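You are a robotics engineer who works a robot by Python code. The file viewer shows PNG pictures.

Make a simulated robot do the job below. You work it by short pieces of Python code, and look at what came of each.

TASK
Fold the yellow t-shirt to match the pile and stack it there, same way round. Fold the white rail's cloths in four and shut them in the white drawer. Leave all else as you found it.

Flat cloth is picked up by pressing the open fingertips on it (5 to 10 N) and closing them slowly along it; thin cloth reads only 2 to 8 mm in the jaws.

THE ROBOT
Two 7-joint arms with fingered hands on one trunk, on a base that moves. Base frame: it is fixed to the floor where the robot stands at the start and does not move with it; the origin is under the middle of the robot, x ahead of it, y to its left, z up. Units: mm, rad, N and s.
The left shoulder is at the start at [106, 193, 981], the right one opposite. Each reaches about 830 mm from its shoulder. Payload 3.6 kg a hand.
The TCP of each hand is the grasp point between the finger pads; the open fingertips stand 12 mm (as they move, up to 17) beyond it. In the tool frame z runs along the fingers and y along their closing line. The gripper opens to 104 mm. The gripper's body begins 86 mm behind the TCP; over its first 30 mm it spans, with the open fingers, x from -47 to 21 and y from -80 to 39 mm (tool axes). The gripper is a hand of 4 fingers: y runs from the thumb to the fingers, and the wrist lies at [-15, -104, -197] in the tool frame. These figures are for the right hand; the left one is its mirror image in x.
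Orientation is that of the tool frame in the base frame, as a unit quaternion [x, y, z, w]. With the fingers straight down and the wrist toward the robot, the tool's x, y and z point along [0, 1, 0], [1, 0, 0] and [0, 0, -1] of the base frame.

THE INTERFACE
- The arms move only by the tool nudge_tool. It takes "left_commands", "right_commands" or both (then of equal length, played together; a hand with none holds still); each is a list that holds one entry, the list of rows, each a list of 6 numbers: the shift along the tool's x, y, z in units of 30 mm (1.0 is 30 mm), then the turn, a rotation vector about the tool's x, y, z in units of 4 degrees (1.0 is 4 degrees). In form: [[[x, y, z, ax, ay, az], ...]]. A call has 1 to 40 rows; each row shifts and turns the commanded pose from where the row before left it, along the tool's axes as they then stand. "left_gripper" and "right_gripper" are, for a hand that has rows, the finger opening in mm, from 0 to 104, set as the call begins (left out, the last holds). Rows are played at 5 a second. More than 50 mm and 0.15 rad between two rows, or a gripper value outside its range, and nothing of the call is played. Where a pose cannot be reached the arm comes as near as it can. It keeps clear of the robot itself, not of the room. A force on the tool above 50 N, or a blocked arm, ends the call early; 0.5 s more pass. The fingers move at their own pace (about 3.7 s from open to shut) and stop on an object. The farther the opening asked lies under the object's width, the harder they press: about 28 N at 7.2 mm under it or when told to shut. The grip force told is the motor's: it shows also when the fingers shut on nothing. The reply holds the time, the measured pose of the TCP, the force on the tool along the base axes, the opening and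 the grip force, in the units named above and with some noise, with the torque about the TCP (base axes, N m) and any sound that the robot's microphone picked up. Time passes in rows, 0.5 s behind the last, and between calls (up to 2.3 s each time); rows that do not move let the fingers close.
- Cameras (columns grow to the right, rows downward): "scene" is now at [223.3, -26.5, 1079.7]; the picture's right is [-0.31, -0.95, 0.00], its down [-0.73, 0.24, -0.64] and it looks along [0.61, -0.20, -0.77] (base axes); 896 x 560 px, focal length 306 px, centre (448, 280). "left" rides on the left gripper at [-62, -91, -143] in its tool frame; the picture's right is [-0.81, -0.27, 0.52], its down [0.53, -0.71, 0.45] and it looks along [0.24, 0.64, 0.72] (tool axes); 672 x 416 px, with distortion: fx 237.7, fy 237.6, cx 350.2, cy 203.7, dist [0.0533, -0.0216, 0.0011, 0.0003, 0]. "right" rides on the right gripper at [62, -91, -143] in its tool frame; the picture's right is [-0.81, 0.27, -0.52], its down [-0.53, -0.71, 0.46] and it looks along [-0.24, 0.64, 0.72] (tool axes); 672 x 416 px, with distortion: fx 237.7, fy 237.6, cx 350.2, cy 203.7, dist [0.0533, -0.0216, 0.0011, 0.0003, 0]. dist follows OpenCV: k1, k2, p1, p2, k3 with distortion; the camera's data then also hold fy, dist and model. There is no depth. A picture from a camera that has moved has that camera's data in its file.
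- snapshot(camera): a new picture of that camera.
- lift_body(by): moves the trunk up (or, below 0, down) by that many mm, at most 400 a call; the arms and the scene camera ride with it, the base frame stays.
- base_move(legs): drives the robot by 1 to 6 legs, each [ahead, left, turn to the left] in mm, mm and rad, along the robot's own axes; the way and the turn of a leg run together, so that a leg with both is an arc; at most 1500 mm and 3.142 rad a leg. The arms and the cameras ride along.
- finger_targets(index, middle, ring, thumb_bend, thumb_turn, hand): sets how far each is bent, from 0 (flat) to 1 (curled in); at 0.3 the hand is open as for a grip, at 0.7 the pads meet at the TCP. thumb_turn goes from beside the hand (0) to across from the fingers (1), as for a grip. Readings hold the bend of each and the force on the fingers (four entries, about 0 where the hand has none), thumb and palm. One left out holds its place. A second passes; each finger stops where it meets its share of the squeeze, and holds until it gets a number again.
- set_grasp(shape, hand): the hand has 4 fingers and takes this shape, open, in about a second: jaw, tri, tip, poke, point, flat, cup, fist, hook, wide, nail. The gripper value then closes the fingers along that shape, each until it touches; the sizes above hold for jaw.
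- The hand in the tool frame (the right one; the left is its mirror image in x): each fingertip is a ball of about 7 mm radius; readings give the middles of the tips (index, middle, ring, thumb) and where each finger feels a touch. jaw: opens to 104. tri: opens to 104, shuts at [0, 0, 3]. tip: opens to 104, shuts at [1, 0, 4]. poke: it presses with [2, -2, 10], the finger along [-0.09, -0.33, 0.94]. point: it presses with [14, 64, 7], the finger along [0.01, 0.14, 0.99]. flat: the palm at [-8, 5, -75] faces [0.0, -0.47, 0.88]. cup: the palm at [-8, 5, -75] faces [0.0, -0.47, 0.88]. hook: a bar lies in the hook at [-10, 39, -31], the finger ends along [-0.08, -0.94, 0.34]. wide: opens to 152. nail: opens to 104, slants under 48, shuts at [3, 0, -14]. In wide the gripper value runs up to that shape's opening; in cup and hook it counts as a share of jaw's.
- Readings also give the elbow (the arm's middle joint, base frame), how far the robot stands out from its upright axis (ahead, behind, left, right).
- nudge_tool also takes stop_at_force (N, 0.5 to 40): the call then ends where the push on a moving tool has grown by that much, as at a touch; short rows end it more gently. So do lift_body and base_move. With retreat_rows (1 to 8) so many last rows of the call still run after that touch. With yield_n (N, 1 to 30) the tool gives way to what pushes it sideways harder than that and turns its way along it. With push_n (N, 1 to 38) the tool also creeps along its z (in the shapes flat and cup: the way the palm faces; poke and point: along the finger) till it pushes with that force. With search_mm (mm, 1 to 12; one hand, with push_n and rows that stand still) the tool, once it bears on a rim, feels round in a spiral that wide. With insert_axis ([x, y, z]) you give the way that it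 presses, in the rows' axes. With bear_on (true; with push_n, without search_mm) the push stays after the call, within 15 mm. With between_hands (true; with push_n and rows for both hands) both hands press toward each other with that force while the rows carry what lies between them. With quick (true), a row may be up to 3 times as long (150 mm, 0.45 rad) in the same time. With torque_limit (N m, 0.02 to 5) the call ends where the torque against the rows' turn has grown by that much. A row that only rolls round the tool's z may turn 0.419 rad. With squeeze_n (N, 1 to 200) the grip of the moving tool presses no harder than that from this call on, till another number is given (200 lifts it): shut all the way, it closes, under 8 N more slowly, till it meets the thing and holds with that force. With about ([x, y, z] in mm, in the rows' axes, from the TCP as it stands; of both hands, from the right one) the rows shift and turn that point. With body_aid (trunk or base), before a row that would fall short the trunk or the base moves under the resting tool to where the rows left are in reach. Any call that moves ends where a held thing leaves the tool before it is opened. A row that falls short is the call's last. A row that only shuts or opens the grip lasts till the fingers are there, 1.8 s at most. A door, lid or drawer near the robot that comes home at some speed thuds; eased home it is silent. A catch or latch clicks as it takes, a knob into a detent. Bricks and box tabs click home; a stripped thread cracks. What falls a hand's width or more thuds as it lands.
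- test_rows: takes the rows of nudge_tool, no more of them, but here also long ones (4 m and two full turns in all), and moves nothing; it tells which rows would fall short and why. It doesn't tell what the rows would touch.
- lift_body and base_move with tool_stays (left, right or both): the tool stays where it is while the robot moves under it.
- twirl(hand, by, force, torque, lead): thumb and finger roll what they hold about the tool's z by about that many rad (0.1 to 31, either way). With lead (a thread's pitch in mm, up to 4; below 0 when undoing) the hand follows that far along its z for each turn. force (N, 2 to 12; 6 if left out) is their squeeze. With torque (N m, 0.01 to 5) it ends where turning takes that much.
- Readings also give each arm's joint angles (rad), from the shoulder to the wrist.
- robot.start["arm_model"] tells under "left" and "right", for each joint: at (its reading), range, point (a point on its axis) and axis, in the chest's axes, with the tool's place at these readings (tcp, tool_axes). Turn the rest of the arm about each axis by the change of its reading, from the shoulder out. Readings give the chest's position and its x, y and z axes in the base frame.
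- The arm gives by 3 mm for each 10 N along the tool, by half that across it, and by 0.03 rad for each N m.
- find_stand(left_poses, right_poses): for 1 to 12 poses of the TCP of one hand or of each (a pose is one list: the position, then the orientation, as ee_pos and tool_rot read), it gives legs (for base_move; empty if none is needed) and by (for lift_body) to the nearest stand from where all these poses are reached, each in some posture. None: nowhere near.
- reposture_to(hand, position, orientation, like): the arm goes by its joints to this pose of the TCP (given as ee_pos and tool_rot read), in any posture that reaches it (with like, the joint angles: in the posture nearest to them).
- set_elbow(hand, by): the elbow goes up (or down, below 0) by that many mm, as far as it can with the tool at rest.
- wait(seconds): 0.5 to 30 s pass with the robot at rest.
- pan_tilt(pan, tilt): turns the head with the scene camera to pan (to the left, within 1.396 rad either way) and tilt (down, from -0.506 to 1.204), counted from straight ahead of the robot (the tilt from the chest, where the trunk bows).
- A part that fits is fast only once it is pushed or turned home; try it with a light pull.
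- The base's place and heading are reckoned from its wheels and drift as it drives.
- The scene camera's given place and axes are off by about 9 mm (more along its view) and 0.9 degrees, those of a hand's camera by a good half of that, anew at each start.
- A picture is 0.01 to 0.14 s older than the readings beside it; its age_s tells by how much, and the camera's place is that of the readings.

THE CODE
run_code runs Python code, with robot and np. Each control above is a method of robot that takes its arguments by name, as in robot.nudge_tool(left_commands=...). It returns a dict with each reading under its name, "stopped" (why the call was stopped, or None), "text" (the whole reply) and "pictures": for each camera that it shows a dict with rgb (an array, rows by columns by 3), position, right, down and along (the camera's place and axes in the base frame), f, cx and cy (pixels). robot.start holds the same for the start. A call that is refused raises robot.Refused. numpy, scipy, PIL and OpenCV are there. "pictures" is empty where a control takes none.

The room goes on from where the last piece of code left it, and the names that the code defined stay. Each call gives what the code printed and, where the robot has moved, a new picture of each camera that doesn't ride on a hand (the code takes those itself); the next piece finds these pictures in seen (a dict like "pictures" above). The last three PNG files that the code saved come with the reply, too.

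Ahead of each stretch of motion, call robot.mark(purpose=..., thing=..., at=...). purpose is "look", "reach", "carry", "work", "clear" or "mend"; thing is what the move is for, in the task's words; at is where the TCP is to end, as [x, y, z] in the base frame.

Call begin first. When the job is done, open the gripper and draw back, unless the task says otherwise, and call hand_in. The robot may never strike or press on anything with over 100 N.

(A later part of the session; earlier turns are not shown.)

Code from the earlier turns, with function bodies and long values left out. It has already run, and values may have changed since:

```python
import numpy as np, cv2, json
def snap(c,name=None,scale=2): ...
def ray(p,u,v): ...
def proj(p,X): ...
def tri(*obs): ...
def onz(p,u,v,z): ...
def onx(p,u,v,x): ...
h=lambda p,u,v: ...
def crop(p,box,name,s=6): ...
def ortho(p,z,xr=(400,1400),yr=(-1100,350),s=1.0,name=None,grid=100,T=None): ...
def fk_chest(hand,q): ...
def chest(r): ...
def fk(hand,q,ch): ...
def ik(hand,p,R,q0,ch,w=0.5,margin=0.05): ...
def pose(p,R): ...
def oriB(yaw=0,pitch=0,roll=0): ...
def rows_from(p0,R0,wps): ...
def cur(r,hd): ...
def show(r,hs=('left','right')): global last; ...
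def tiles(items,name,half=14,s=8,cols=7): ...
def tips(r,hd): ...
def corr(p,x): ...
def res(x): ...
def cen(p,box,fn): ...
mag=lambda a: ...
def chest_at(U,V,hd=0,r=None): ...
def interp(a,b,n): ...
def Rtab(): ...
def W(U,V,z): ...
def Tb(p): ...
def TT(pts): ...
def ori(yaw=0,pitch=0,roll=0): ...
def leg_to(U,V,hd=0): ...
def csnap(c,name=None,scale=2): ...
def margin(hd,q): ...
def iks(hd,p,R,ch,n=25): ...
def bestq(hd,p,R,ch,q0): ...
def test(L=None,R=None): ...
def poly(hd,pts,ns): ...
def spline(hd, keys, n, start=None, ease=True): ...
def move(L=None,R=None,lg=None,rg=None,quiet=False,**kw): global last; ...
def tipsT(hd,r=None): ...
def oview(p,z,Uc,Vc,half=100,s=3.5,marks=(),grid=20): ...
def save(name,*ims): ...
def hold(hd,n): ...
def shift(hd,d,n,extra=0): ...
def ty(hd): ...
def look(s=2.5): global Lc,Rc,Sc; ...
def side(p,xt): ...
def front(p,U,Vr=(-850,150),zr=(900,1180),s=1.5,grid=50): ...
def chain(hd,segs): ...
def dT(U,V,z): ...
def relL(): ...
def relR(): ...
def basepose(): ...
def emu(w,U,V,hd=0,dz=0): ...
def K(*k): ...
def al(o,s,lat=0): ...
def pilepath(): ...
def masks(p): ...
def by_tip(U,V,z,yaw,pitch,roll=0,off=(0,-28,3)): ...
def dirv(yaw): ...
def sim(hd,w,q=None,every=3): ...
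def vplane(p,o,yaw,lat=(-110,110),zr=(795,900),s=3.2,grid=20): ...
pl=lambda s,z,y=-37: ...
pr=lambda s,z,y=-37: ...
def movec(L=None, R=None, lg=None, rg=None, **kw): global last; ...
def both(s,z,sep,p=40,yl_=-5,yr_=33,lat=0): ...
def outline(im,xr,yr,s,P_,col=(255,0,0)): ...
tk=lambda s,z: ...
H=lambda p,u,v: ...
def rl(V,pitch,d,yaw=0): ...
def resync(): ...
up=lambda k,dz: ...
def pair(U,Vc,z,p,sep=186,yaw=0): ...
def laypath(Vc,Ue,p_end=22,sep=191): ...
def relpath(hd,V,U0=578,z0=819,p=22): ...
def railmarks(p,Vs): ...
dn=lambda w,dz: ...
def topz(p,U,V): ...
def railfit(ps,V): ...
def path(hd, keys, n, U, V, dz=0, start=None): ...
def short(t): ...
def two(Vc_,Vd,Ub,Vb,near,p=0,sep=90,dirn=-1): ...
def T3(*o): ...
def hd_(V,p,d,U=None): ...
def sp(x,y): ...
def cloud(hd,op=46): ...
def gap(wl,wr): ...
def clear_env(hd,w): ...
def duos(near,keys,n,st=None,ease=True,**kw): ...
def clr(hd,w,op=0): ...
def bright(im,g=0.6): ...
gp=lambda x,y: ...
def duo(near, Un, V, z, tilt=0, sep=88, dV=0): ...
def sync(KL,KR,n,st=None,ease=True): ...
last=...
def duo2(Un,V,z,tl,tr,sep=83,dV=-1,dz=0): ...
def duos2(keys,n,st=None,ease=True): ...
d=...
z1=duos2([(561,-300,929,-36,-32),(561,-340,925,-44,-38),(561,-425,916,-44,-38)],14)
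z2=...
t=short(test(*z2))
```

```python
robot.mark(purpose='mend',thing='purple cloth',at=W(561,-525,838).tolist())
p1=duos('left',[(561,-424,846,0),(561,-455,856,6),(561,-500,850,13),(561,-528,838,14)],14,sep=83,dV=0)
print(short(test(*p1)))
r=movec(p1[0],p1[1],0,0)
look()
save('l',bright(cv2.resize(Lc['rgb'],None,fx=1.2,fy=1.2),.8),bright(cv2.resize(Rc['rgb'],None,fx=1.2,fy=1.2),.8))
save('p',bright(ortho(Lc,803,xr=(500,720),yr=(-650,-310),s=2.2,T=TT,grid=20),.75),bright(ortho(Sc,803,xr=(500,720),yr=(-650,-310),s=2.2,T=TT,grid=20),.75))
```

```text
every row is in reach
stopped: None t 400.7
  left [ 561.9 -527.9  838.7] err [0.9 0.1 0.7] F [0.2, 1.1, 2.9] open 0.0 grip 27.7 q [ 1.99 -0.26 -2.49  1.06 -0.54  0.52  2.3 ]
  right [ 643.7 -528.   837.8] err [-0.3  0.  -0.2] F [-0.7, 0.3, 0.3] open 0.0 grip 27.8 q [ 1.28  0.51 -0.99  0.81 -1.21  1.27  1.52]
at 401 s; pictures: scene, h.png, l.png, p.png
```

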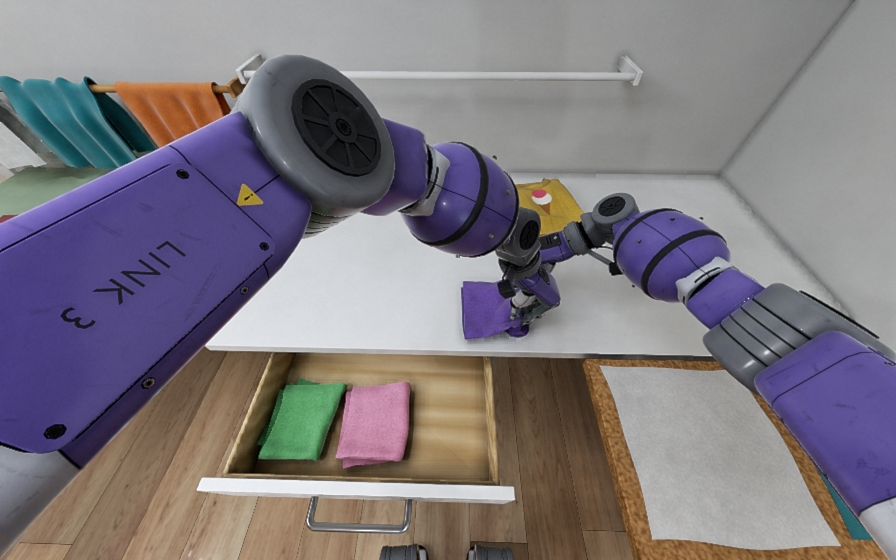

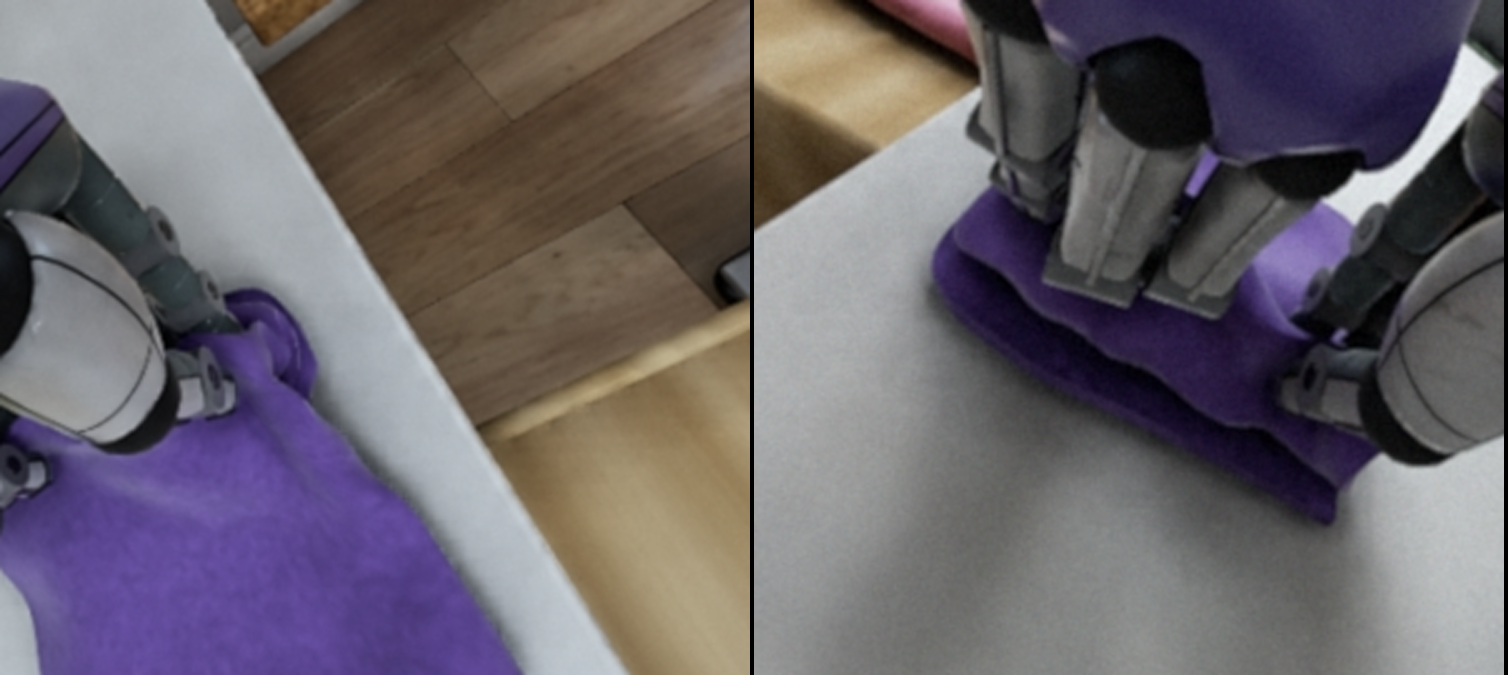

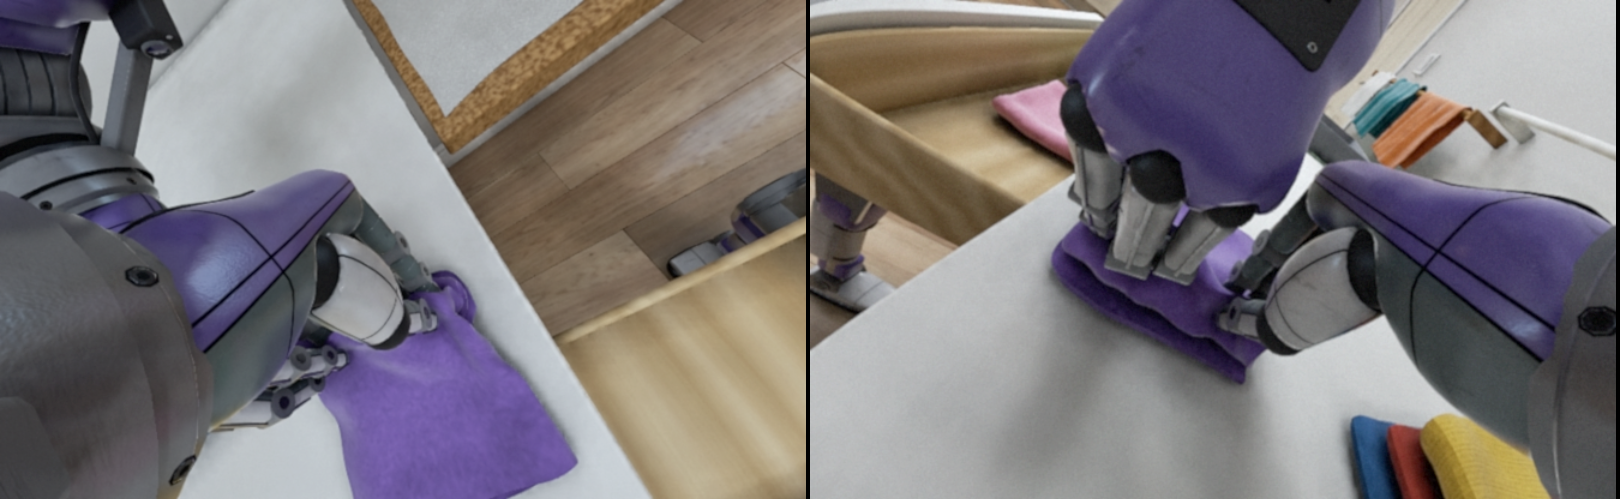

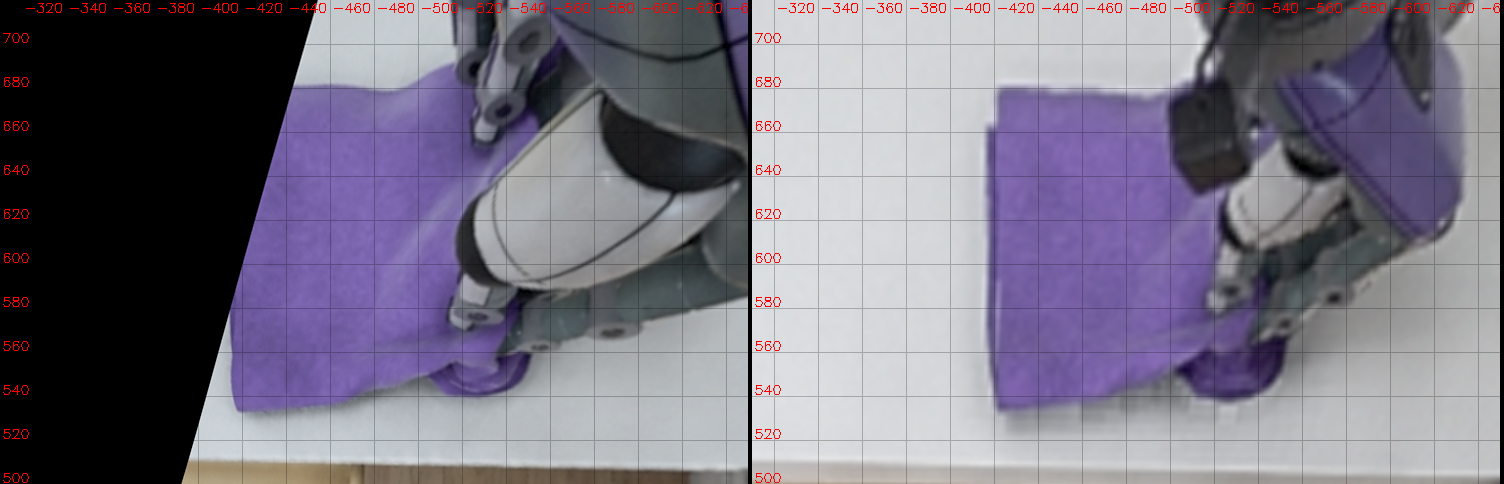

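```python
resync()
rel=duos('left',[(561,-534,843,10)],8,sep=84,dV=0,ease=False)
ap=duos2([(560,-528,872,5,5,84,0),(556,-460,866,-4,-3,83,0),(554,-432,826,-7,-5.5,82,0)],13,st=(rel[0][-1],rel[1][-1]))
lift=duos('left',[(554,-440,817,-7),(554,-470,880,0),(554,-515,970,0),(548,-520,1040,0),(450,-460,1045,0),(378,-385,1032,0),(358,-330,950,0),(358,-332,905,0),(358,-390,850,4),(358,-432,805,0),(358,-395,778,-8),(358,-362,745,-14),(358,-350,712,-16)],26,st=(ap[0][-1],ap[1][-1]),sep=82,dV=0,ease=False)
print(short(test([rel[0][-1]]+ap[0]+lift[0],[rel[1][-1]]+ap[1]+lift[1])))
print(min(gap(*ap)),min(gap(*lift)))
o=sim('left',ap[0]+lift[0]);o2=sim('right',ap[1]+lift[1])
for x,y in zip(o[::4],o2[::4]): print(x[0].round(),x[3].round(2),y[0].round(),y[3].round(2),round(x[4]),round(y[4]))
```

```text
every row is in reach
7 6
left min z elbow/forearm/wrist [1021, 963, 873] max err 6.5 end q [ 0.75  0.81 -1.37  1.74 -1.46  0.43  1.82] end elbow [ 245.6   14.1 1026.9]
right min z elbow/forearm/wrist [1016, 974, 930] max err 0.0 end q [ 1.08  0.33 -1.49  1.52 -2.24  1.    2.77] end elbow [ 348.7 -651.3 1015.6]
[ 451. -271. 1242.] [ 2.   -0.19 -2.42  1.14 -0.53  0.45  2.26] [ 382. -719. 1094.] [ 1.32  0.55 -1.04  0.92 -1.28  1.26  1.64] 0 0
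[ 460. -217. 1251.] [ 2.02 -0.01 -2.34  1.32 -0.55  0.37  2.17] [ 388. -721. 1106.] [ 1.37  0.56 -1.11  1.09 -1.39  1.22  1.85] 0 0
[ 456. -134. 1226.] [ 1.94  0.26 -2.25  1.47 -0.59  0.34  1.98] [ 405. -688. 1105.] [ 1.41  0.45 -1.2   1.13 -1.53  1.17  2.05] 0 0
[ 445. -111. 1185.] [ 1.79  0.34 -2.17  1.41 -0.61  0.36  1.84] [ 408. -662. 1093.] [ 1.38  0.36 -1.24  1.04 -1.58  1.11  2.04] 0 0
[ 457. -189. 1296.] [ 2.16  0.08 -2.31  1.48 -0.52  0.37  2.18] [ 393. -733. 1129.] [ 1.45  0.6  -1.12  1.26 -1.42  1.27  2.05] 0 0
[ 432. -188. 1375.] [ 2.42  0.09 -2.24  1.58 -0.45  0.48  2.31] [ 392. -760. 1176.] [ 1.61  0.7  -1.06  1.42 -1.34  1.43  2.21] 0 0
[ 380. -128. 1444.] [ 2.72  0.27 -2.41  2.24 -0.48  0.12  2.39] [ 374. -777. 1163.] [ 1.54  0.77 -1.1   2.02 -1.48  1.26  2.72] 0 0
[ 372.  -12. 1367.] [ 2.53  0.67 -2.57  2.46 -1.54  0.19  3.  ] [ 392. -715. 1107.] [ 1.39  0.54 -1.22  2.12 -1.86  1.2   3.  ] 6 0
[ 316.   -0. 1060.] [ 1.08  0.75 -1.37  2.29 -2.22  1.07  3.  ] [ 336. -756. 1069.] [ 1.16  0.7  -1.31  2.   -1.92  0.92  2.7 ] 0 0
[ 280.    9. 1041.] [ 0.92  0.79 -1.47  1.99 -2.09  0.55  2.61] [ 341. -714. 1039.] [ 1.11  0.54 -1.42  1.78 -2.13  0.99  2.74] 0 0
at 404 s; pictures: scene
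```

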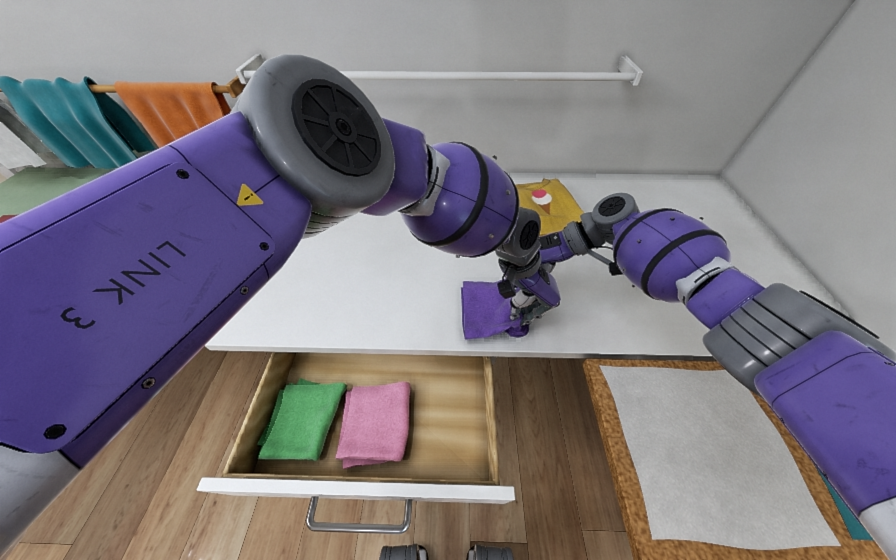

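```python
r=movec(rel[0],rel[1],38,38)
robot.mark(purpose='mend',thing='purple cloth',at=W(554,-432,815).tolist())
ap=duos2([(560,-531,872,6,6,84,0),(556,-470,872,-3,-2,83,0),(554,-432,830,-7,-5.5,82,0)],14)
r=movec(ap[0],ap[1])
look()
print(tipsT('left'),tipsT('right'))
save('p',bright(ortho(Lc,803,xr=(500,720),yr=(-600,-380),s=2.2,T=TT,grid=20),.75),bright(ortho(Rc,803,xr=(500,720),yr=(-600,-380),s=2.2,T=TT,grid=20),.75),bright(ortho(Sc,803,xr=(500,720),yr=(-600,-380),s=2.2,T=TT,grid=20),.75))
```

```text
stopped: None t 408.1
  left [ 560.5 -534.   842.3] err [-0.5  0.  -0.7] F [0.0, 0.2, 0.1] open 39.6 grip 0.0 q [ 1.92 -0.15 -2.3   1.11 -0.83  0.52  2.42]
  right [ 645.6 -533.9  843.1] err [0.6 0.1 0.1] F [-0.2, -0.2, -0.4] open 37.3 grip 0.0 q [ 1.31  0.53 -1.03  0.87 -1.26  1.26  1.59]
stopped: None t 411.8
  left [ 553.3 -432.6  829.1] err [-0.7 -0.6 -0.9] F [-0.1, 0.7, 0.4] open 39.6 grip 0.0 q [ 1.7   0.4  -2.    1.43 -0.96  0.44  2.09]
  right [ 636.1 -431.8  830. ] err [0.1 0.2 0. ] F [-0.4, 0.0, -0.4] open 37.3 grip 0.0 q [ 1.39  0.37 -1.24  1.05 -1.57  1.12  2.06]
[[ 547.1 -458.2  828.3]
 [ 563.8 -459.   828.9]
 [ 581.7 -459.4  832.1]
 [ 552.7 -406.5  823.6]] [[ 629.7 -406.3  823.7]
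 [ 647.4 -406.1  823.6]
 [ 663.1 -404.8  827.2]
 [ 636.6 -459.3  829.7]]
at 412 s; pictures: scene, h.png, p.png
```

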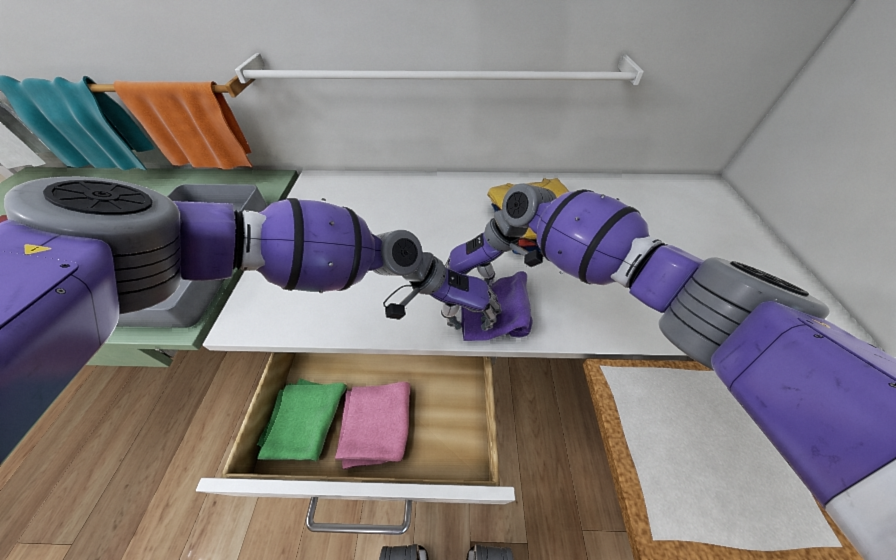

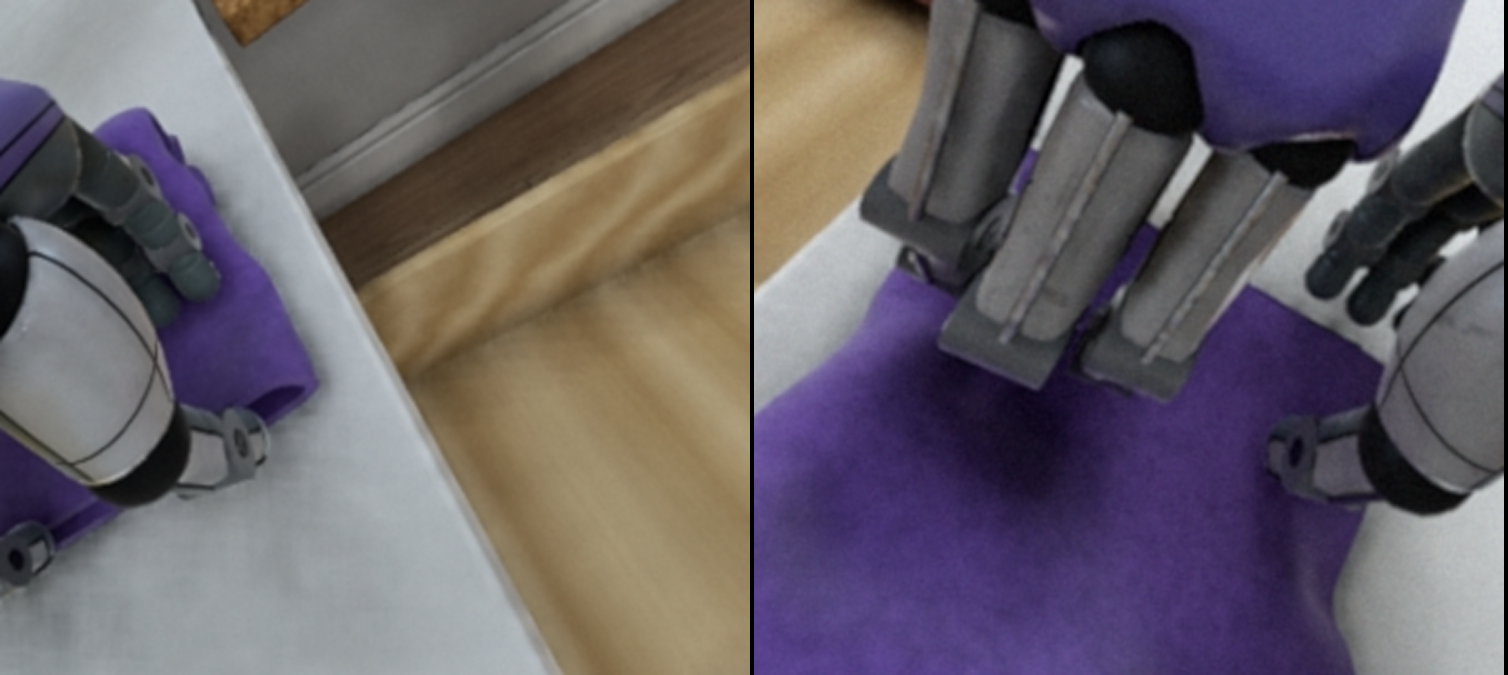

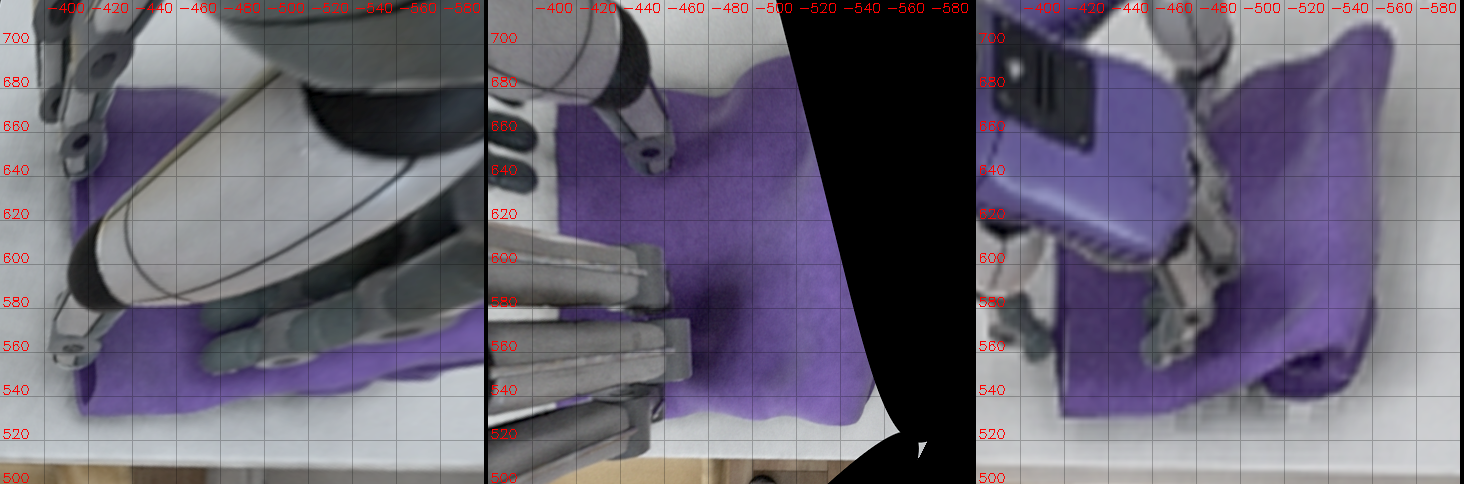

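```python
import inspect
look()
print(last.keys())
show(last) if 'r' in inspect.signature(show).parameters else None
from PIL import Image
Image.fromarray(Lc['rgb']).save('l.png');Image.fromarray(Rc['rgb']).save('r.png');Image.fromarray(Sc['rgb']).save('s.png')
```

```text
dict_keys(['stopped', 'text', 'time', 'left_ee_pos', 'left_tool_rot', 'left_contact_force', 'left_wrist_torque', 'left_opening', 'left_grasp_force', 'left_shape', 'left_bend', 'left_finger forces', 'left_fingertips', 'left_joint angles', 'left_elbow', 'right_ee_pos', 'right_tool_rot', 'right_contact_force', 'right_wrist_torque', 'right_opening', 'right_grasp_force', 'right_shape', 'right_bend', 'right_finger forces', 'right_fingertips', 'right_joint angles', 'right_elbow', "left joints allow a turn about the tool's z of", "right joints allow a turn about the tool's z of", 'trunk travel left (down, up)', 'robot x, y, heading', 'stands out', 'chest position', 'chest axes', 'head pan, tilt', 'pictures'])
stopped: None t 411.8
left T [ 553.3 -432.6  829.1] F [-0.1, 0.7, 0.4] open 39.6 grip 0.0 ff [0.0, 0.0, 0.1, 0.1, 0.0, 0.1] elbow [ 436.1  -96.3 1162. ] q [1.705, 0.4, -1.995, 1.429, -0.96, 0.445, 2.089]
right T [ 636.1 -431.8  830. ] F [-0.4, 0.0, -0.4] open 37.3 grip 0.0 ff [0.0, 0.0, 0.1, 0.0, 0.1, 0.0] elbow [ 408.9 -664.6 1094. ] q [1.389, 0.368, -1.244, 1.054, -1.574, 1.119, 2.056]
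   left joints allow a turn about the tool's z of: [1.396, -0.349]
   right joints allow a turn about the tool's z of: [0.524, -0.524]
   trunk travel left (down, up): [-468.0, 68.0]
   robot x, y, heading: [158.6, -359.5, 0.163]
   stands out: [600.0, 260.0, 360.0, 360.0]
   chest position: [190.6, -357.3, 1248.3]
   chest axes: [[0.9231, 0.1498, -0.3543], [-0.1602, 0.9871, 0.0], [0.3497, 0.0567, 0.9351]]
   head pan, tilt: [0.0, 0.902]
at 412 s; pictures: l.png, r.png, s.png
```

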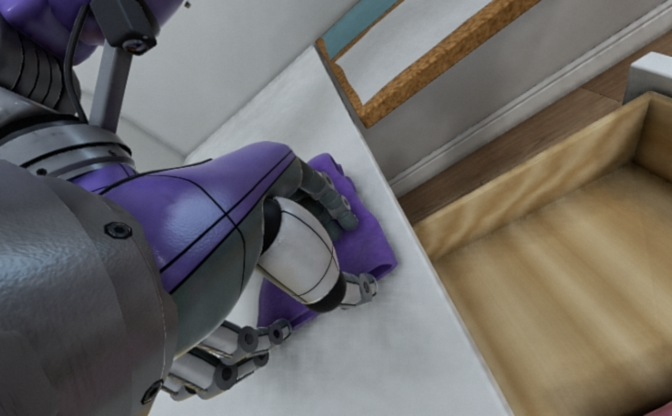

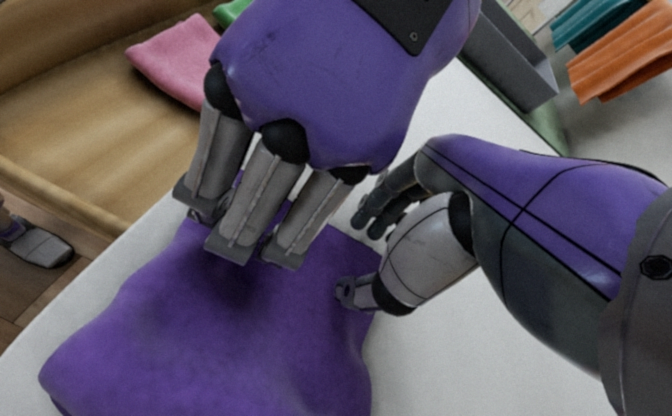

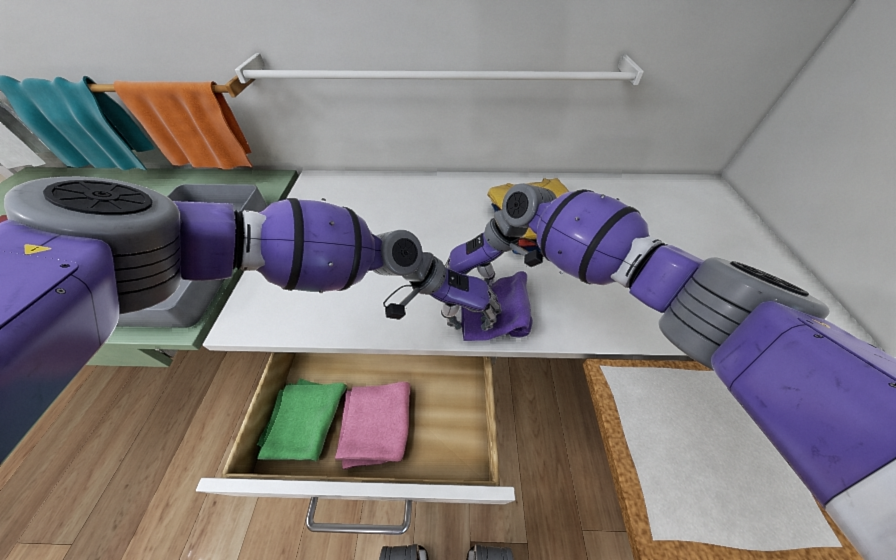

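```python
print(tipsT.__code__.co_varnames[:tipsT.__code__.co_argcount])
for hd in ['left','right']:
    print(hd, np.round([Tb(np.array(p)) for p in last[hd+'_fingertips']],1))
a=oview(Lc,802,600,-470,half=130,s=3);b=oview(Rc,802,600,-470,half=130,s=3);c=oview(Sc,802,600,-470,half=130,s=3)
save('a.png',a,b);save('b.png',c)
```

```text
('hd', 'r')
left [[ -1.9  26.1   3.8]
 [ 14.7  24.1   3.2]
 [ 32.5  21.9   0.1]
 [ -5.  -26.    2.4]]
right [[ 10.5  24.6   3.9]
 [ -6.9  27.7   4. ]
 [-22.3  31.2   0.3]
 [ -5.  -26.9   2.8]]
at 412 s; pictures: a.png.png, b.png.png
```

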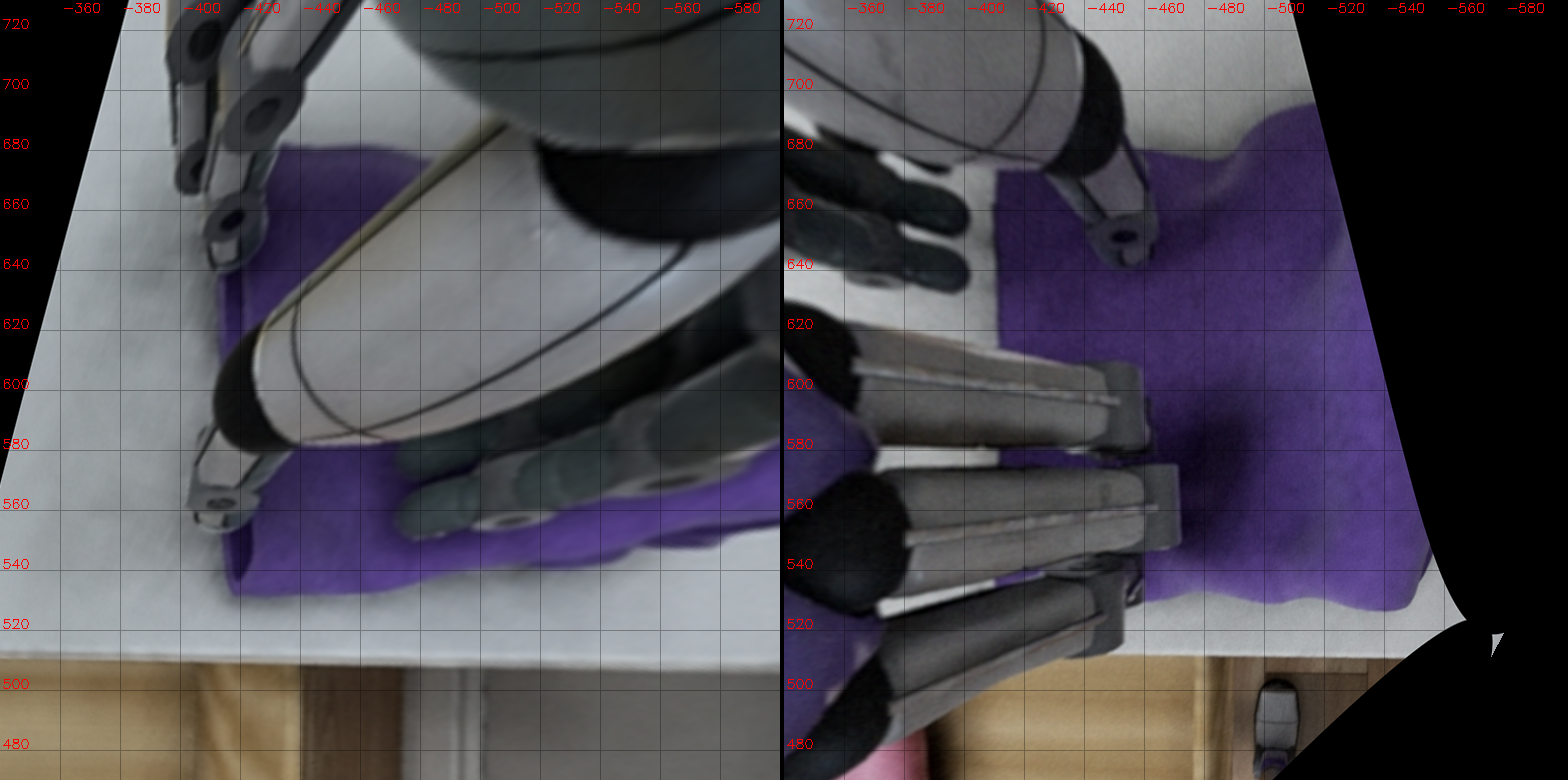

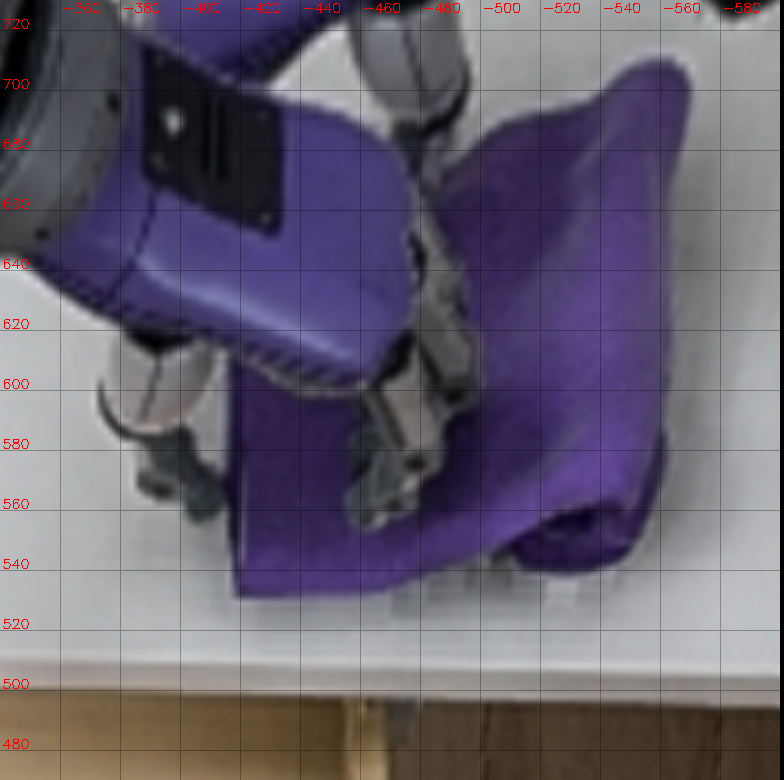

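```python
robot.mark(purpose="mend",thing="purple cloth",at=W(553,-431,812).tolist())
dv=TT[:3,:3]@np.array([0,1.5,0]) if TT.shape==(4,4) else None
print(TT)
d=(W(0,1.5,-7)-W(0,0,0))
r=move(shift('left',d,2),shift('right',d,2),quiet=True)
r=move(shift('left',(0,0,-4),2,4),shift('right',(0,0,-4),2,4),push_n=7)
```

```text
Traceback (most recent call last):
  File "code150", line 2, in <module>
    dv=TT[:3,:3]@np.array([0,1.5,0]) if TT.shape==(4,4) else None
                                        ^^^^^^^^
AttributeError: 'function' object has no attribute 'shape'
at 412 s; pictures: none, as the robot has not moved
```

```python
d=(W(0,1.5,-7)-W(0,0,0))
print(d, shift('left',d,2), last['left_ee_pos'])
import dis
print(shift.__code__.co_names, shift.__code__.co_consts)
```

```text
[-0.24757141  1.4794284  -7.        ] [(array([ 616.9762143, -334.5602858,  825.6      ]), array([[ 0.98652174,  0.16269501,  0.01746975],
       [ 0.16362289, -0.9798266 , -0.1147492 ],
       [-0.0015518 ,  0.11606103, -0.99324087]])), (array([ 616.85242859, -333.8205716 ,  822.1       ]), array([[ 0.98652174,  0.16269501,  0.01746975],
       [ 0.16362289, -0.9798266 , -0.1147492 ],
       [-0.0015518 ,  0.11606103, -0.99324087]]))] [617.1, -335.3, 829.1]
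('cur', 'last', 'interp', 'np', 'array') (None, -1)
at 412 s; pictures: none, as the robot has not moved
```

```python
r=move(shift('left',d,2),shift('right',d,2),quiet=True)
r=move(shift('left',(0,0,-4),2,4),shift('right',(0,0,-4),2,4),push_n=7)
look()
save('a',bright(Lc['rgb']) if False else Lc['rgb'],Rc['rgb'])
```

```text
stopped: None t 412.8
  >> left joints allow a turn about the tool's z of: [1.396, -0.349]
  >> right joints allow a turn about the tool's z of: [0.524, -0.524]
stopped: None t 414.5
  left [ 553.7 -432.3  816. ] err [ 0.3 -1.1 -2.4] rot err 0.3 F [-1.3, 1.6, 7.3] open 37.7 grip 0.1 ff [0.0, 0.0, 0.0, 0.0, 6.5, 0.0] q [ 1.66  0.39 -1.98  1.39 -0.95  0.45  2.05]
  right [ 636.5 -430.   816.1] err [ 0.6  0.5 -2.9] rot err 0.4 F [-0.8, -0.7, 7.0] open 38.0 grip 0.0 ff [5.1, 0.0, 0.1, 0.0, 0.0, 0.1] q [ 1.37  0.34 -1.24  1.   -1.57  1.1   2.01]
  >> left joints allow a turn about the tool's z of: [1.396, -0.349]
  >> right joints allow a turn about the tool's z of: [0.524, -0.349]
at 415 s; pictures: scene, h.png, a.png
```

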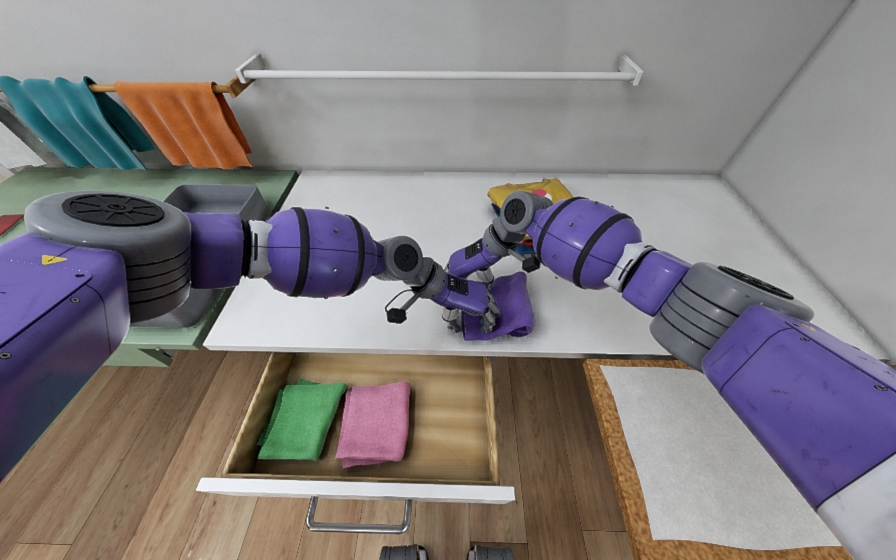

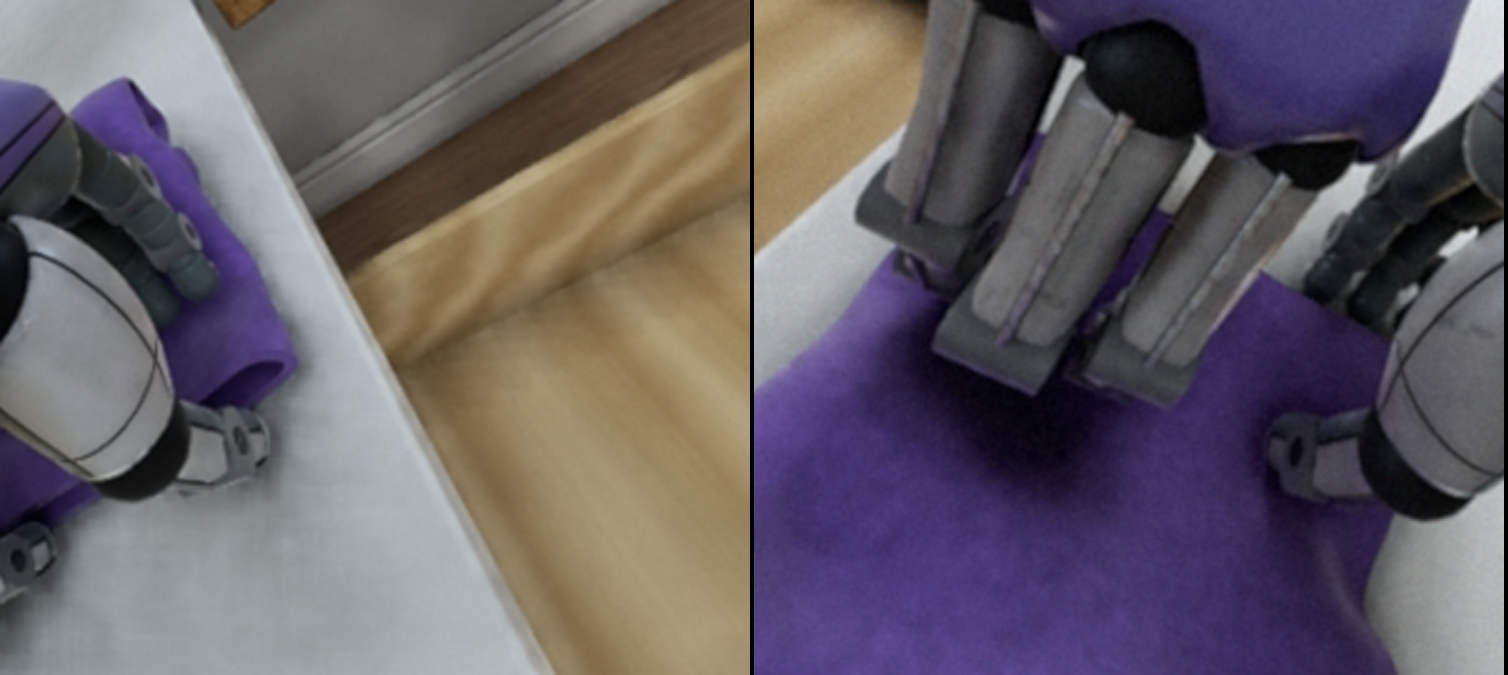

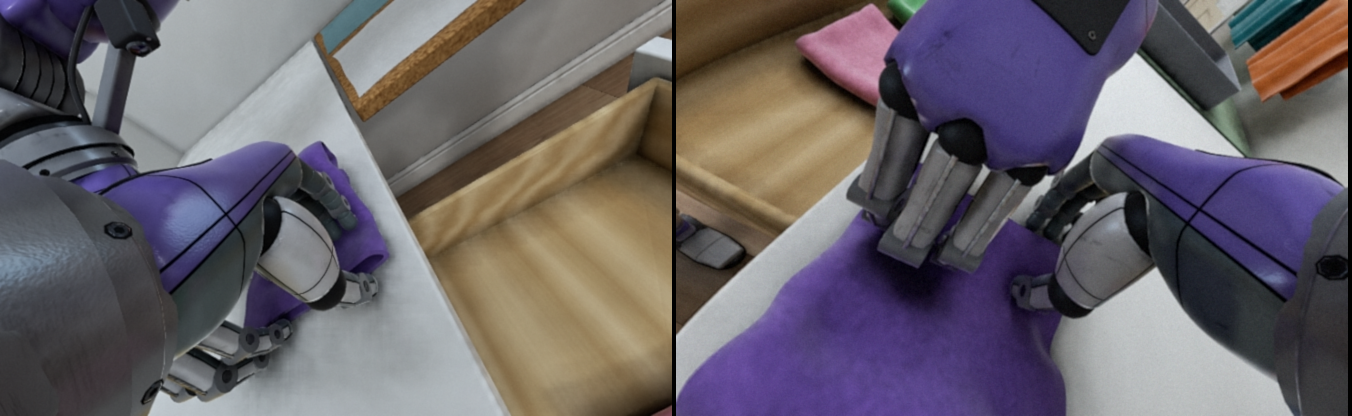

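```python
r=move(hold('left',12),hold('right',12),0,0,push_n=7)
look()
```

```text
stopped: None t 419.0
  left [ 554.2 -433.5  816.3] err [ 0.5 -1.2  0.3] rot err 0.7 F [1.8, -0.3, 6.8] open 0.0 grip 28.3 ff [0.0, 0.0, 0.0, 0.1, 0.0, 0.1] q [ 1.66  0.39 -1.97  1.39 -0.95  0.44  2.04]
  right [ 636.3 -430.2  815.2] err [-0.2 -0.2 -0.9] rot err 0.3 F [-2.1, 0.0, 7.7] open 0.0 grip 28.0 ff [0.1, 0.0, 0.0, 0.1, 0.0, 0.0] q [ 1.37  0.34 -1.25  1.   -1.57  1.1   2.02]
  >> left joints allow a turn about the tool's z of: [1.396, -0.349]
  >> right joints allow a turn about the tool's z of: [0.524, -0.349]
at 419 s; pictures: scene, h.png
```

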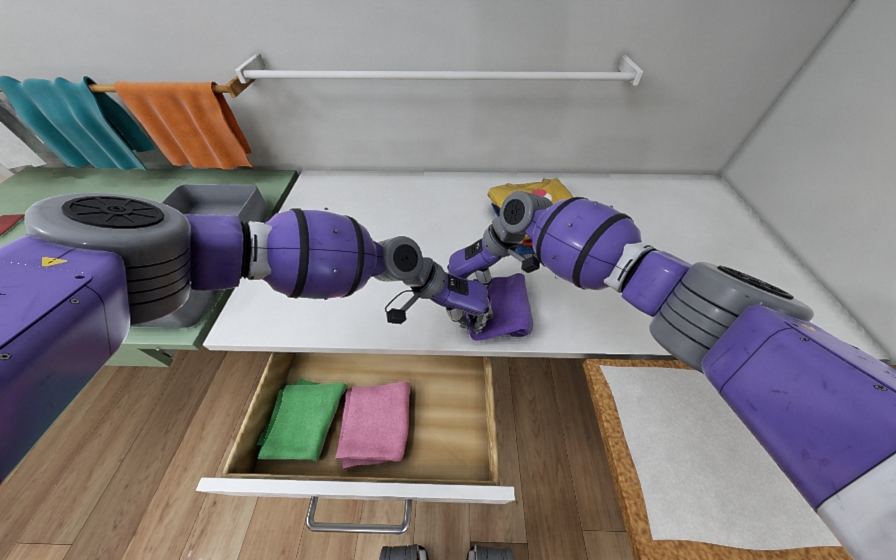

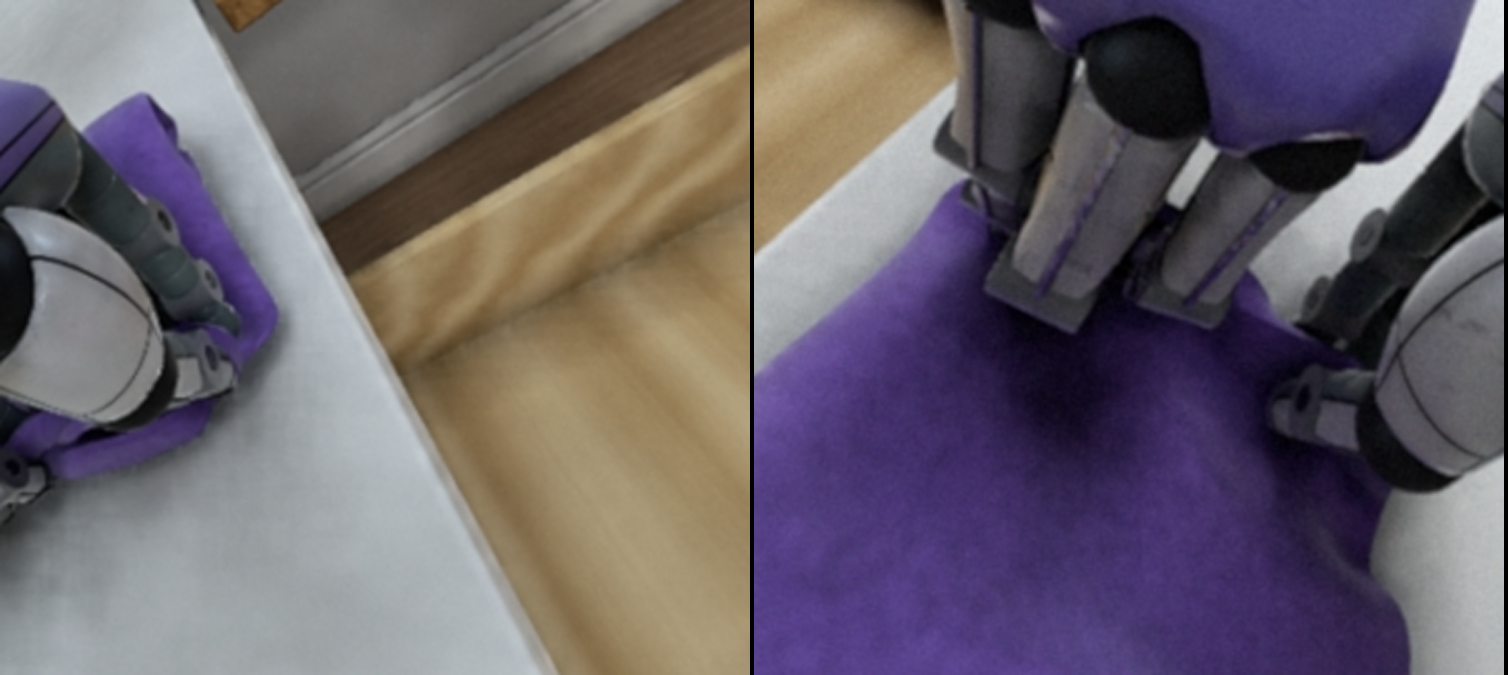

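```python
resync()
robot.mark(purpose="mend",thing="purple cloth",at=W(548,-520,1040).tolist())
L,R=duos('left',[(554,-440,840,0),(554,-470,890,0)],7,sep=82,dV=0)
print(min(gap(a,b) for a,b in zip(L,R)))
r=movec(L,R)
look()
```

```text
Traceback (most recent call last):
  File "code154", line 4, in <module>
    print(min(gap(a,b) for a,b in zip(L,R)))
          ~~~^^^^^^^^^^^^^^^^^^^^^^^^^^^^^^
  File "code154", line 4, in <genexpr>
    print(min(gap(a,b) for a,b in zip(L,R)))
              ~~~^^^^^
  File "code106", line 19, in gap
    return [round(cKDTree(CL@a[1].T+a[0]).query(CR@b[1].T+b[0])[0].min()) for a,b in zip(wl,wr)]
                          ~~^~~~~~~
ValueError: matmul: Input operand 1 does not have enough dimensions (has 0, gufunc core with signature (n?,k),(k,m?)->(n?,m?) requires 1)
at 419 s; pictures: none, as the robot has not moved
```

```python
g=gap(L,R);print(g)
if min(g)>=5:
    r=movec(L,R)
    look()
```

```text
[7, 7, 7, 7, 7, 6, 6]
stopped: None t 421.0
  left [ 554.1 -469.1  886.5] err [ 0.1  0.9 -3.5] F [1.4, 0.1, 0.0] open 0.0 grip 28.0 q [ 1.96  0.23 -2.14  1.48 -0.98  0.45  2.4 ]
  right [ 635.7 -470.8  887. ] err [-0.3 -0.8 -3. ] F [-2.1, 0.2, -0.3] open 0.0 grip 28.3 q [ 1.41  0.53 -1.16  1.2  -1.46  1.2   2.03]
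at 421 s; pictures: scene, h.png
```

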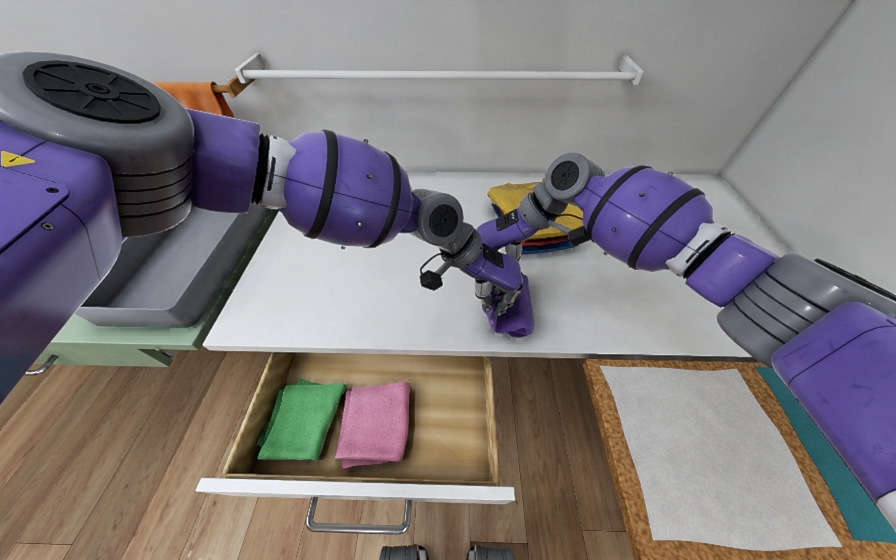

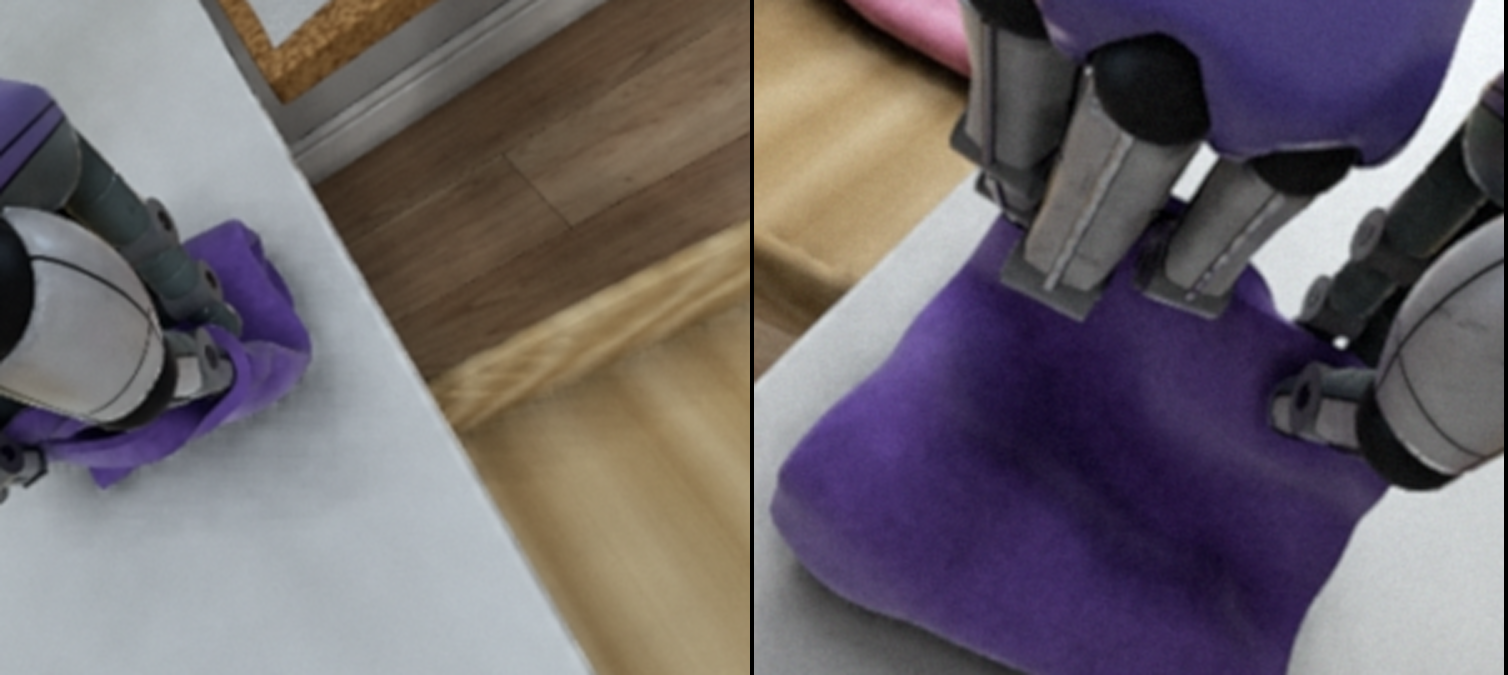

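```python
import cv2
def zoom(p,x0,y0,x1,y1,s=5,g=0.7):
    im=p['rgb'][y0:y1,x0:x1].astype(np.float32)/255
    im=(np.clip(im,0,1)**g*255).astype(np.uint8)
    return cv2.resize(im,None,fx=s,fy=s,interpolation=cv2.INTER_CUBIC)
save('a',zoom(Lc,220,200,430,370,6))
save('b',zoom(Sc,455,255,555,350,9))
```

```text
at 421 s; pictures: a.png, b.png
```

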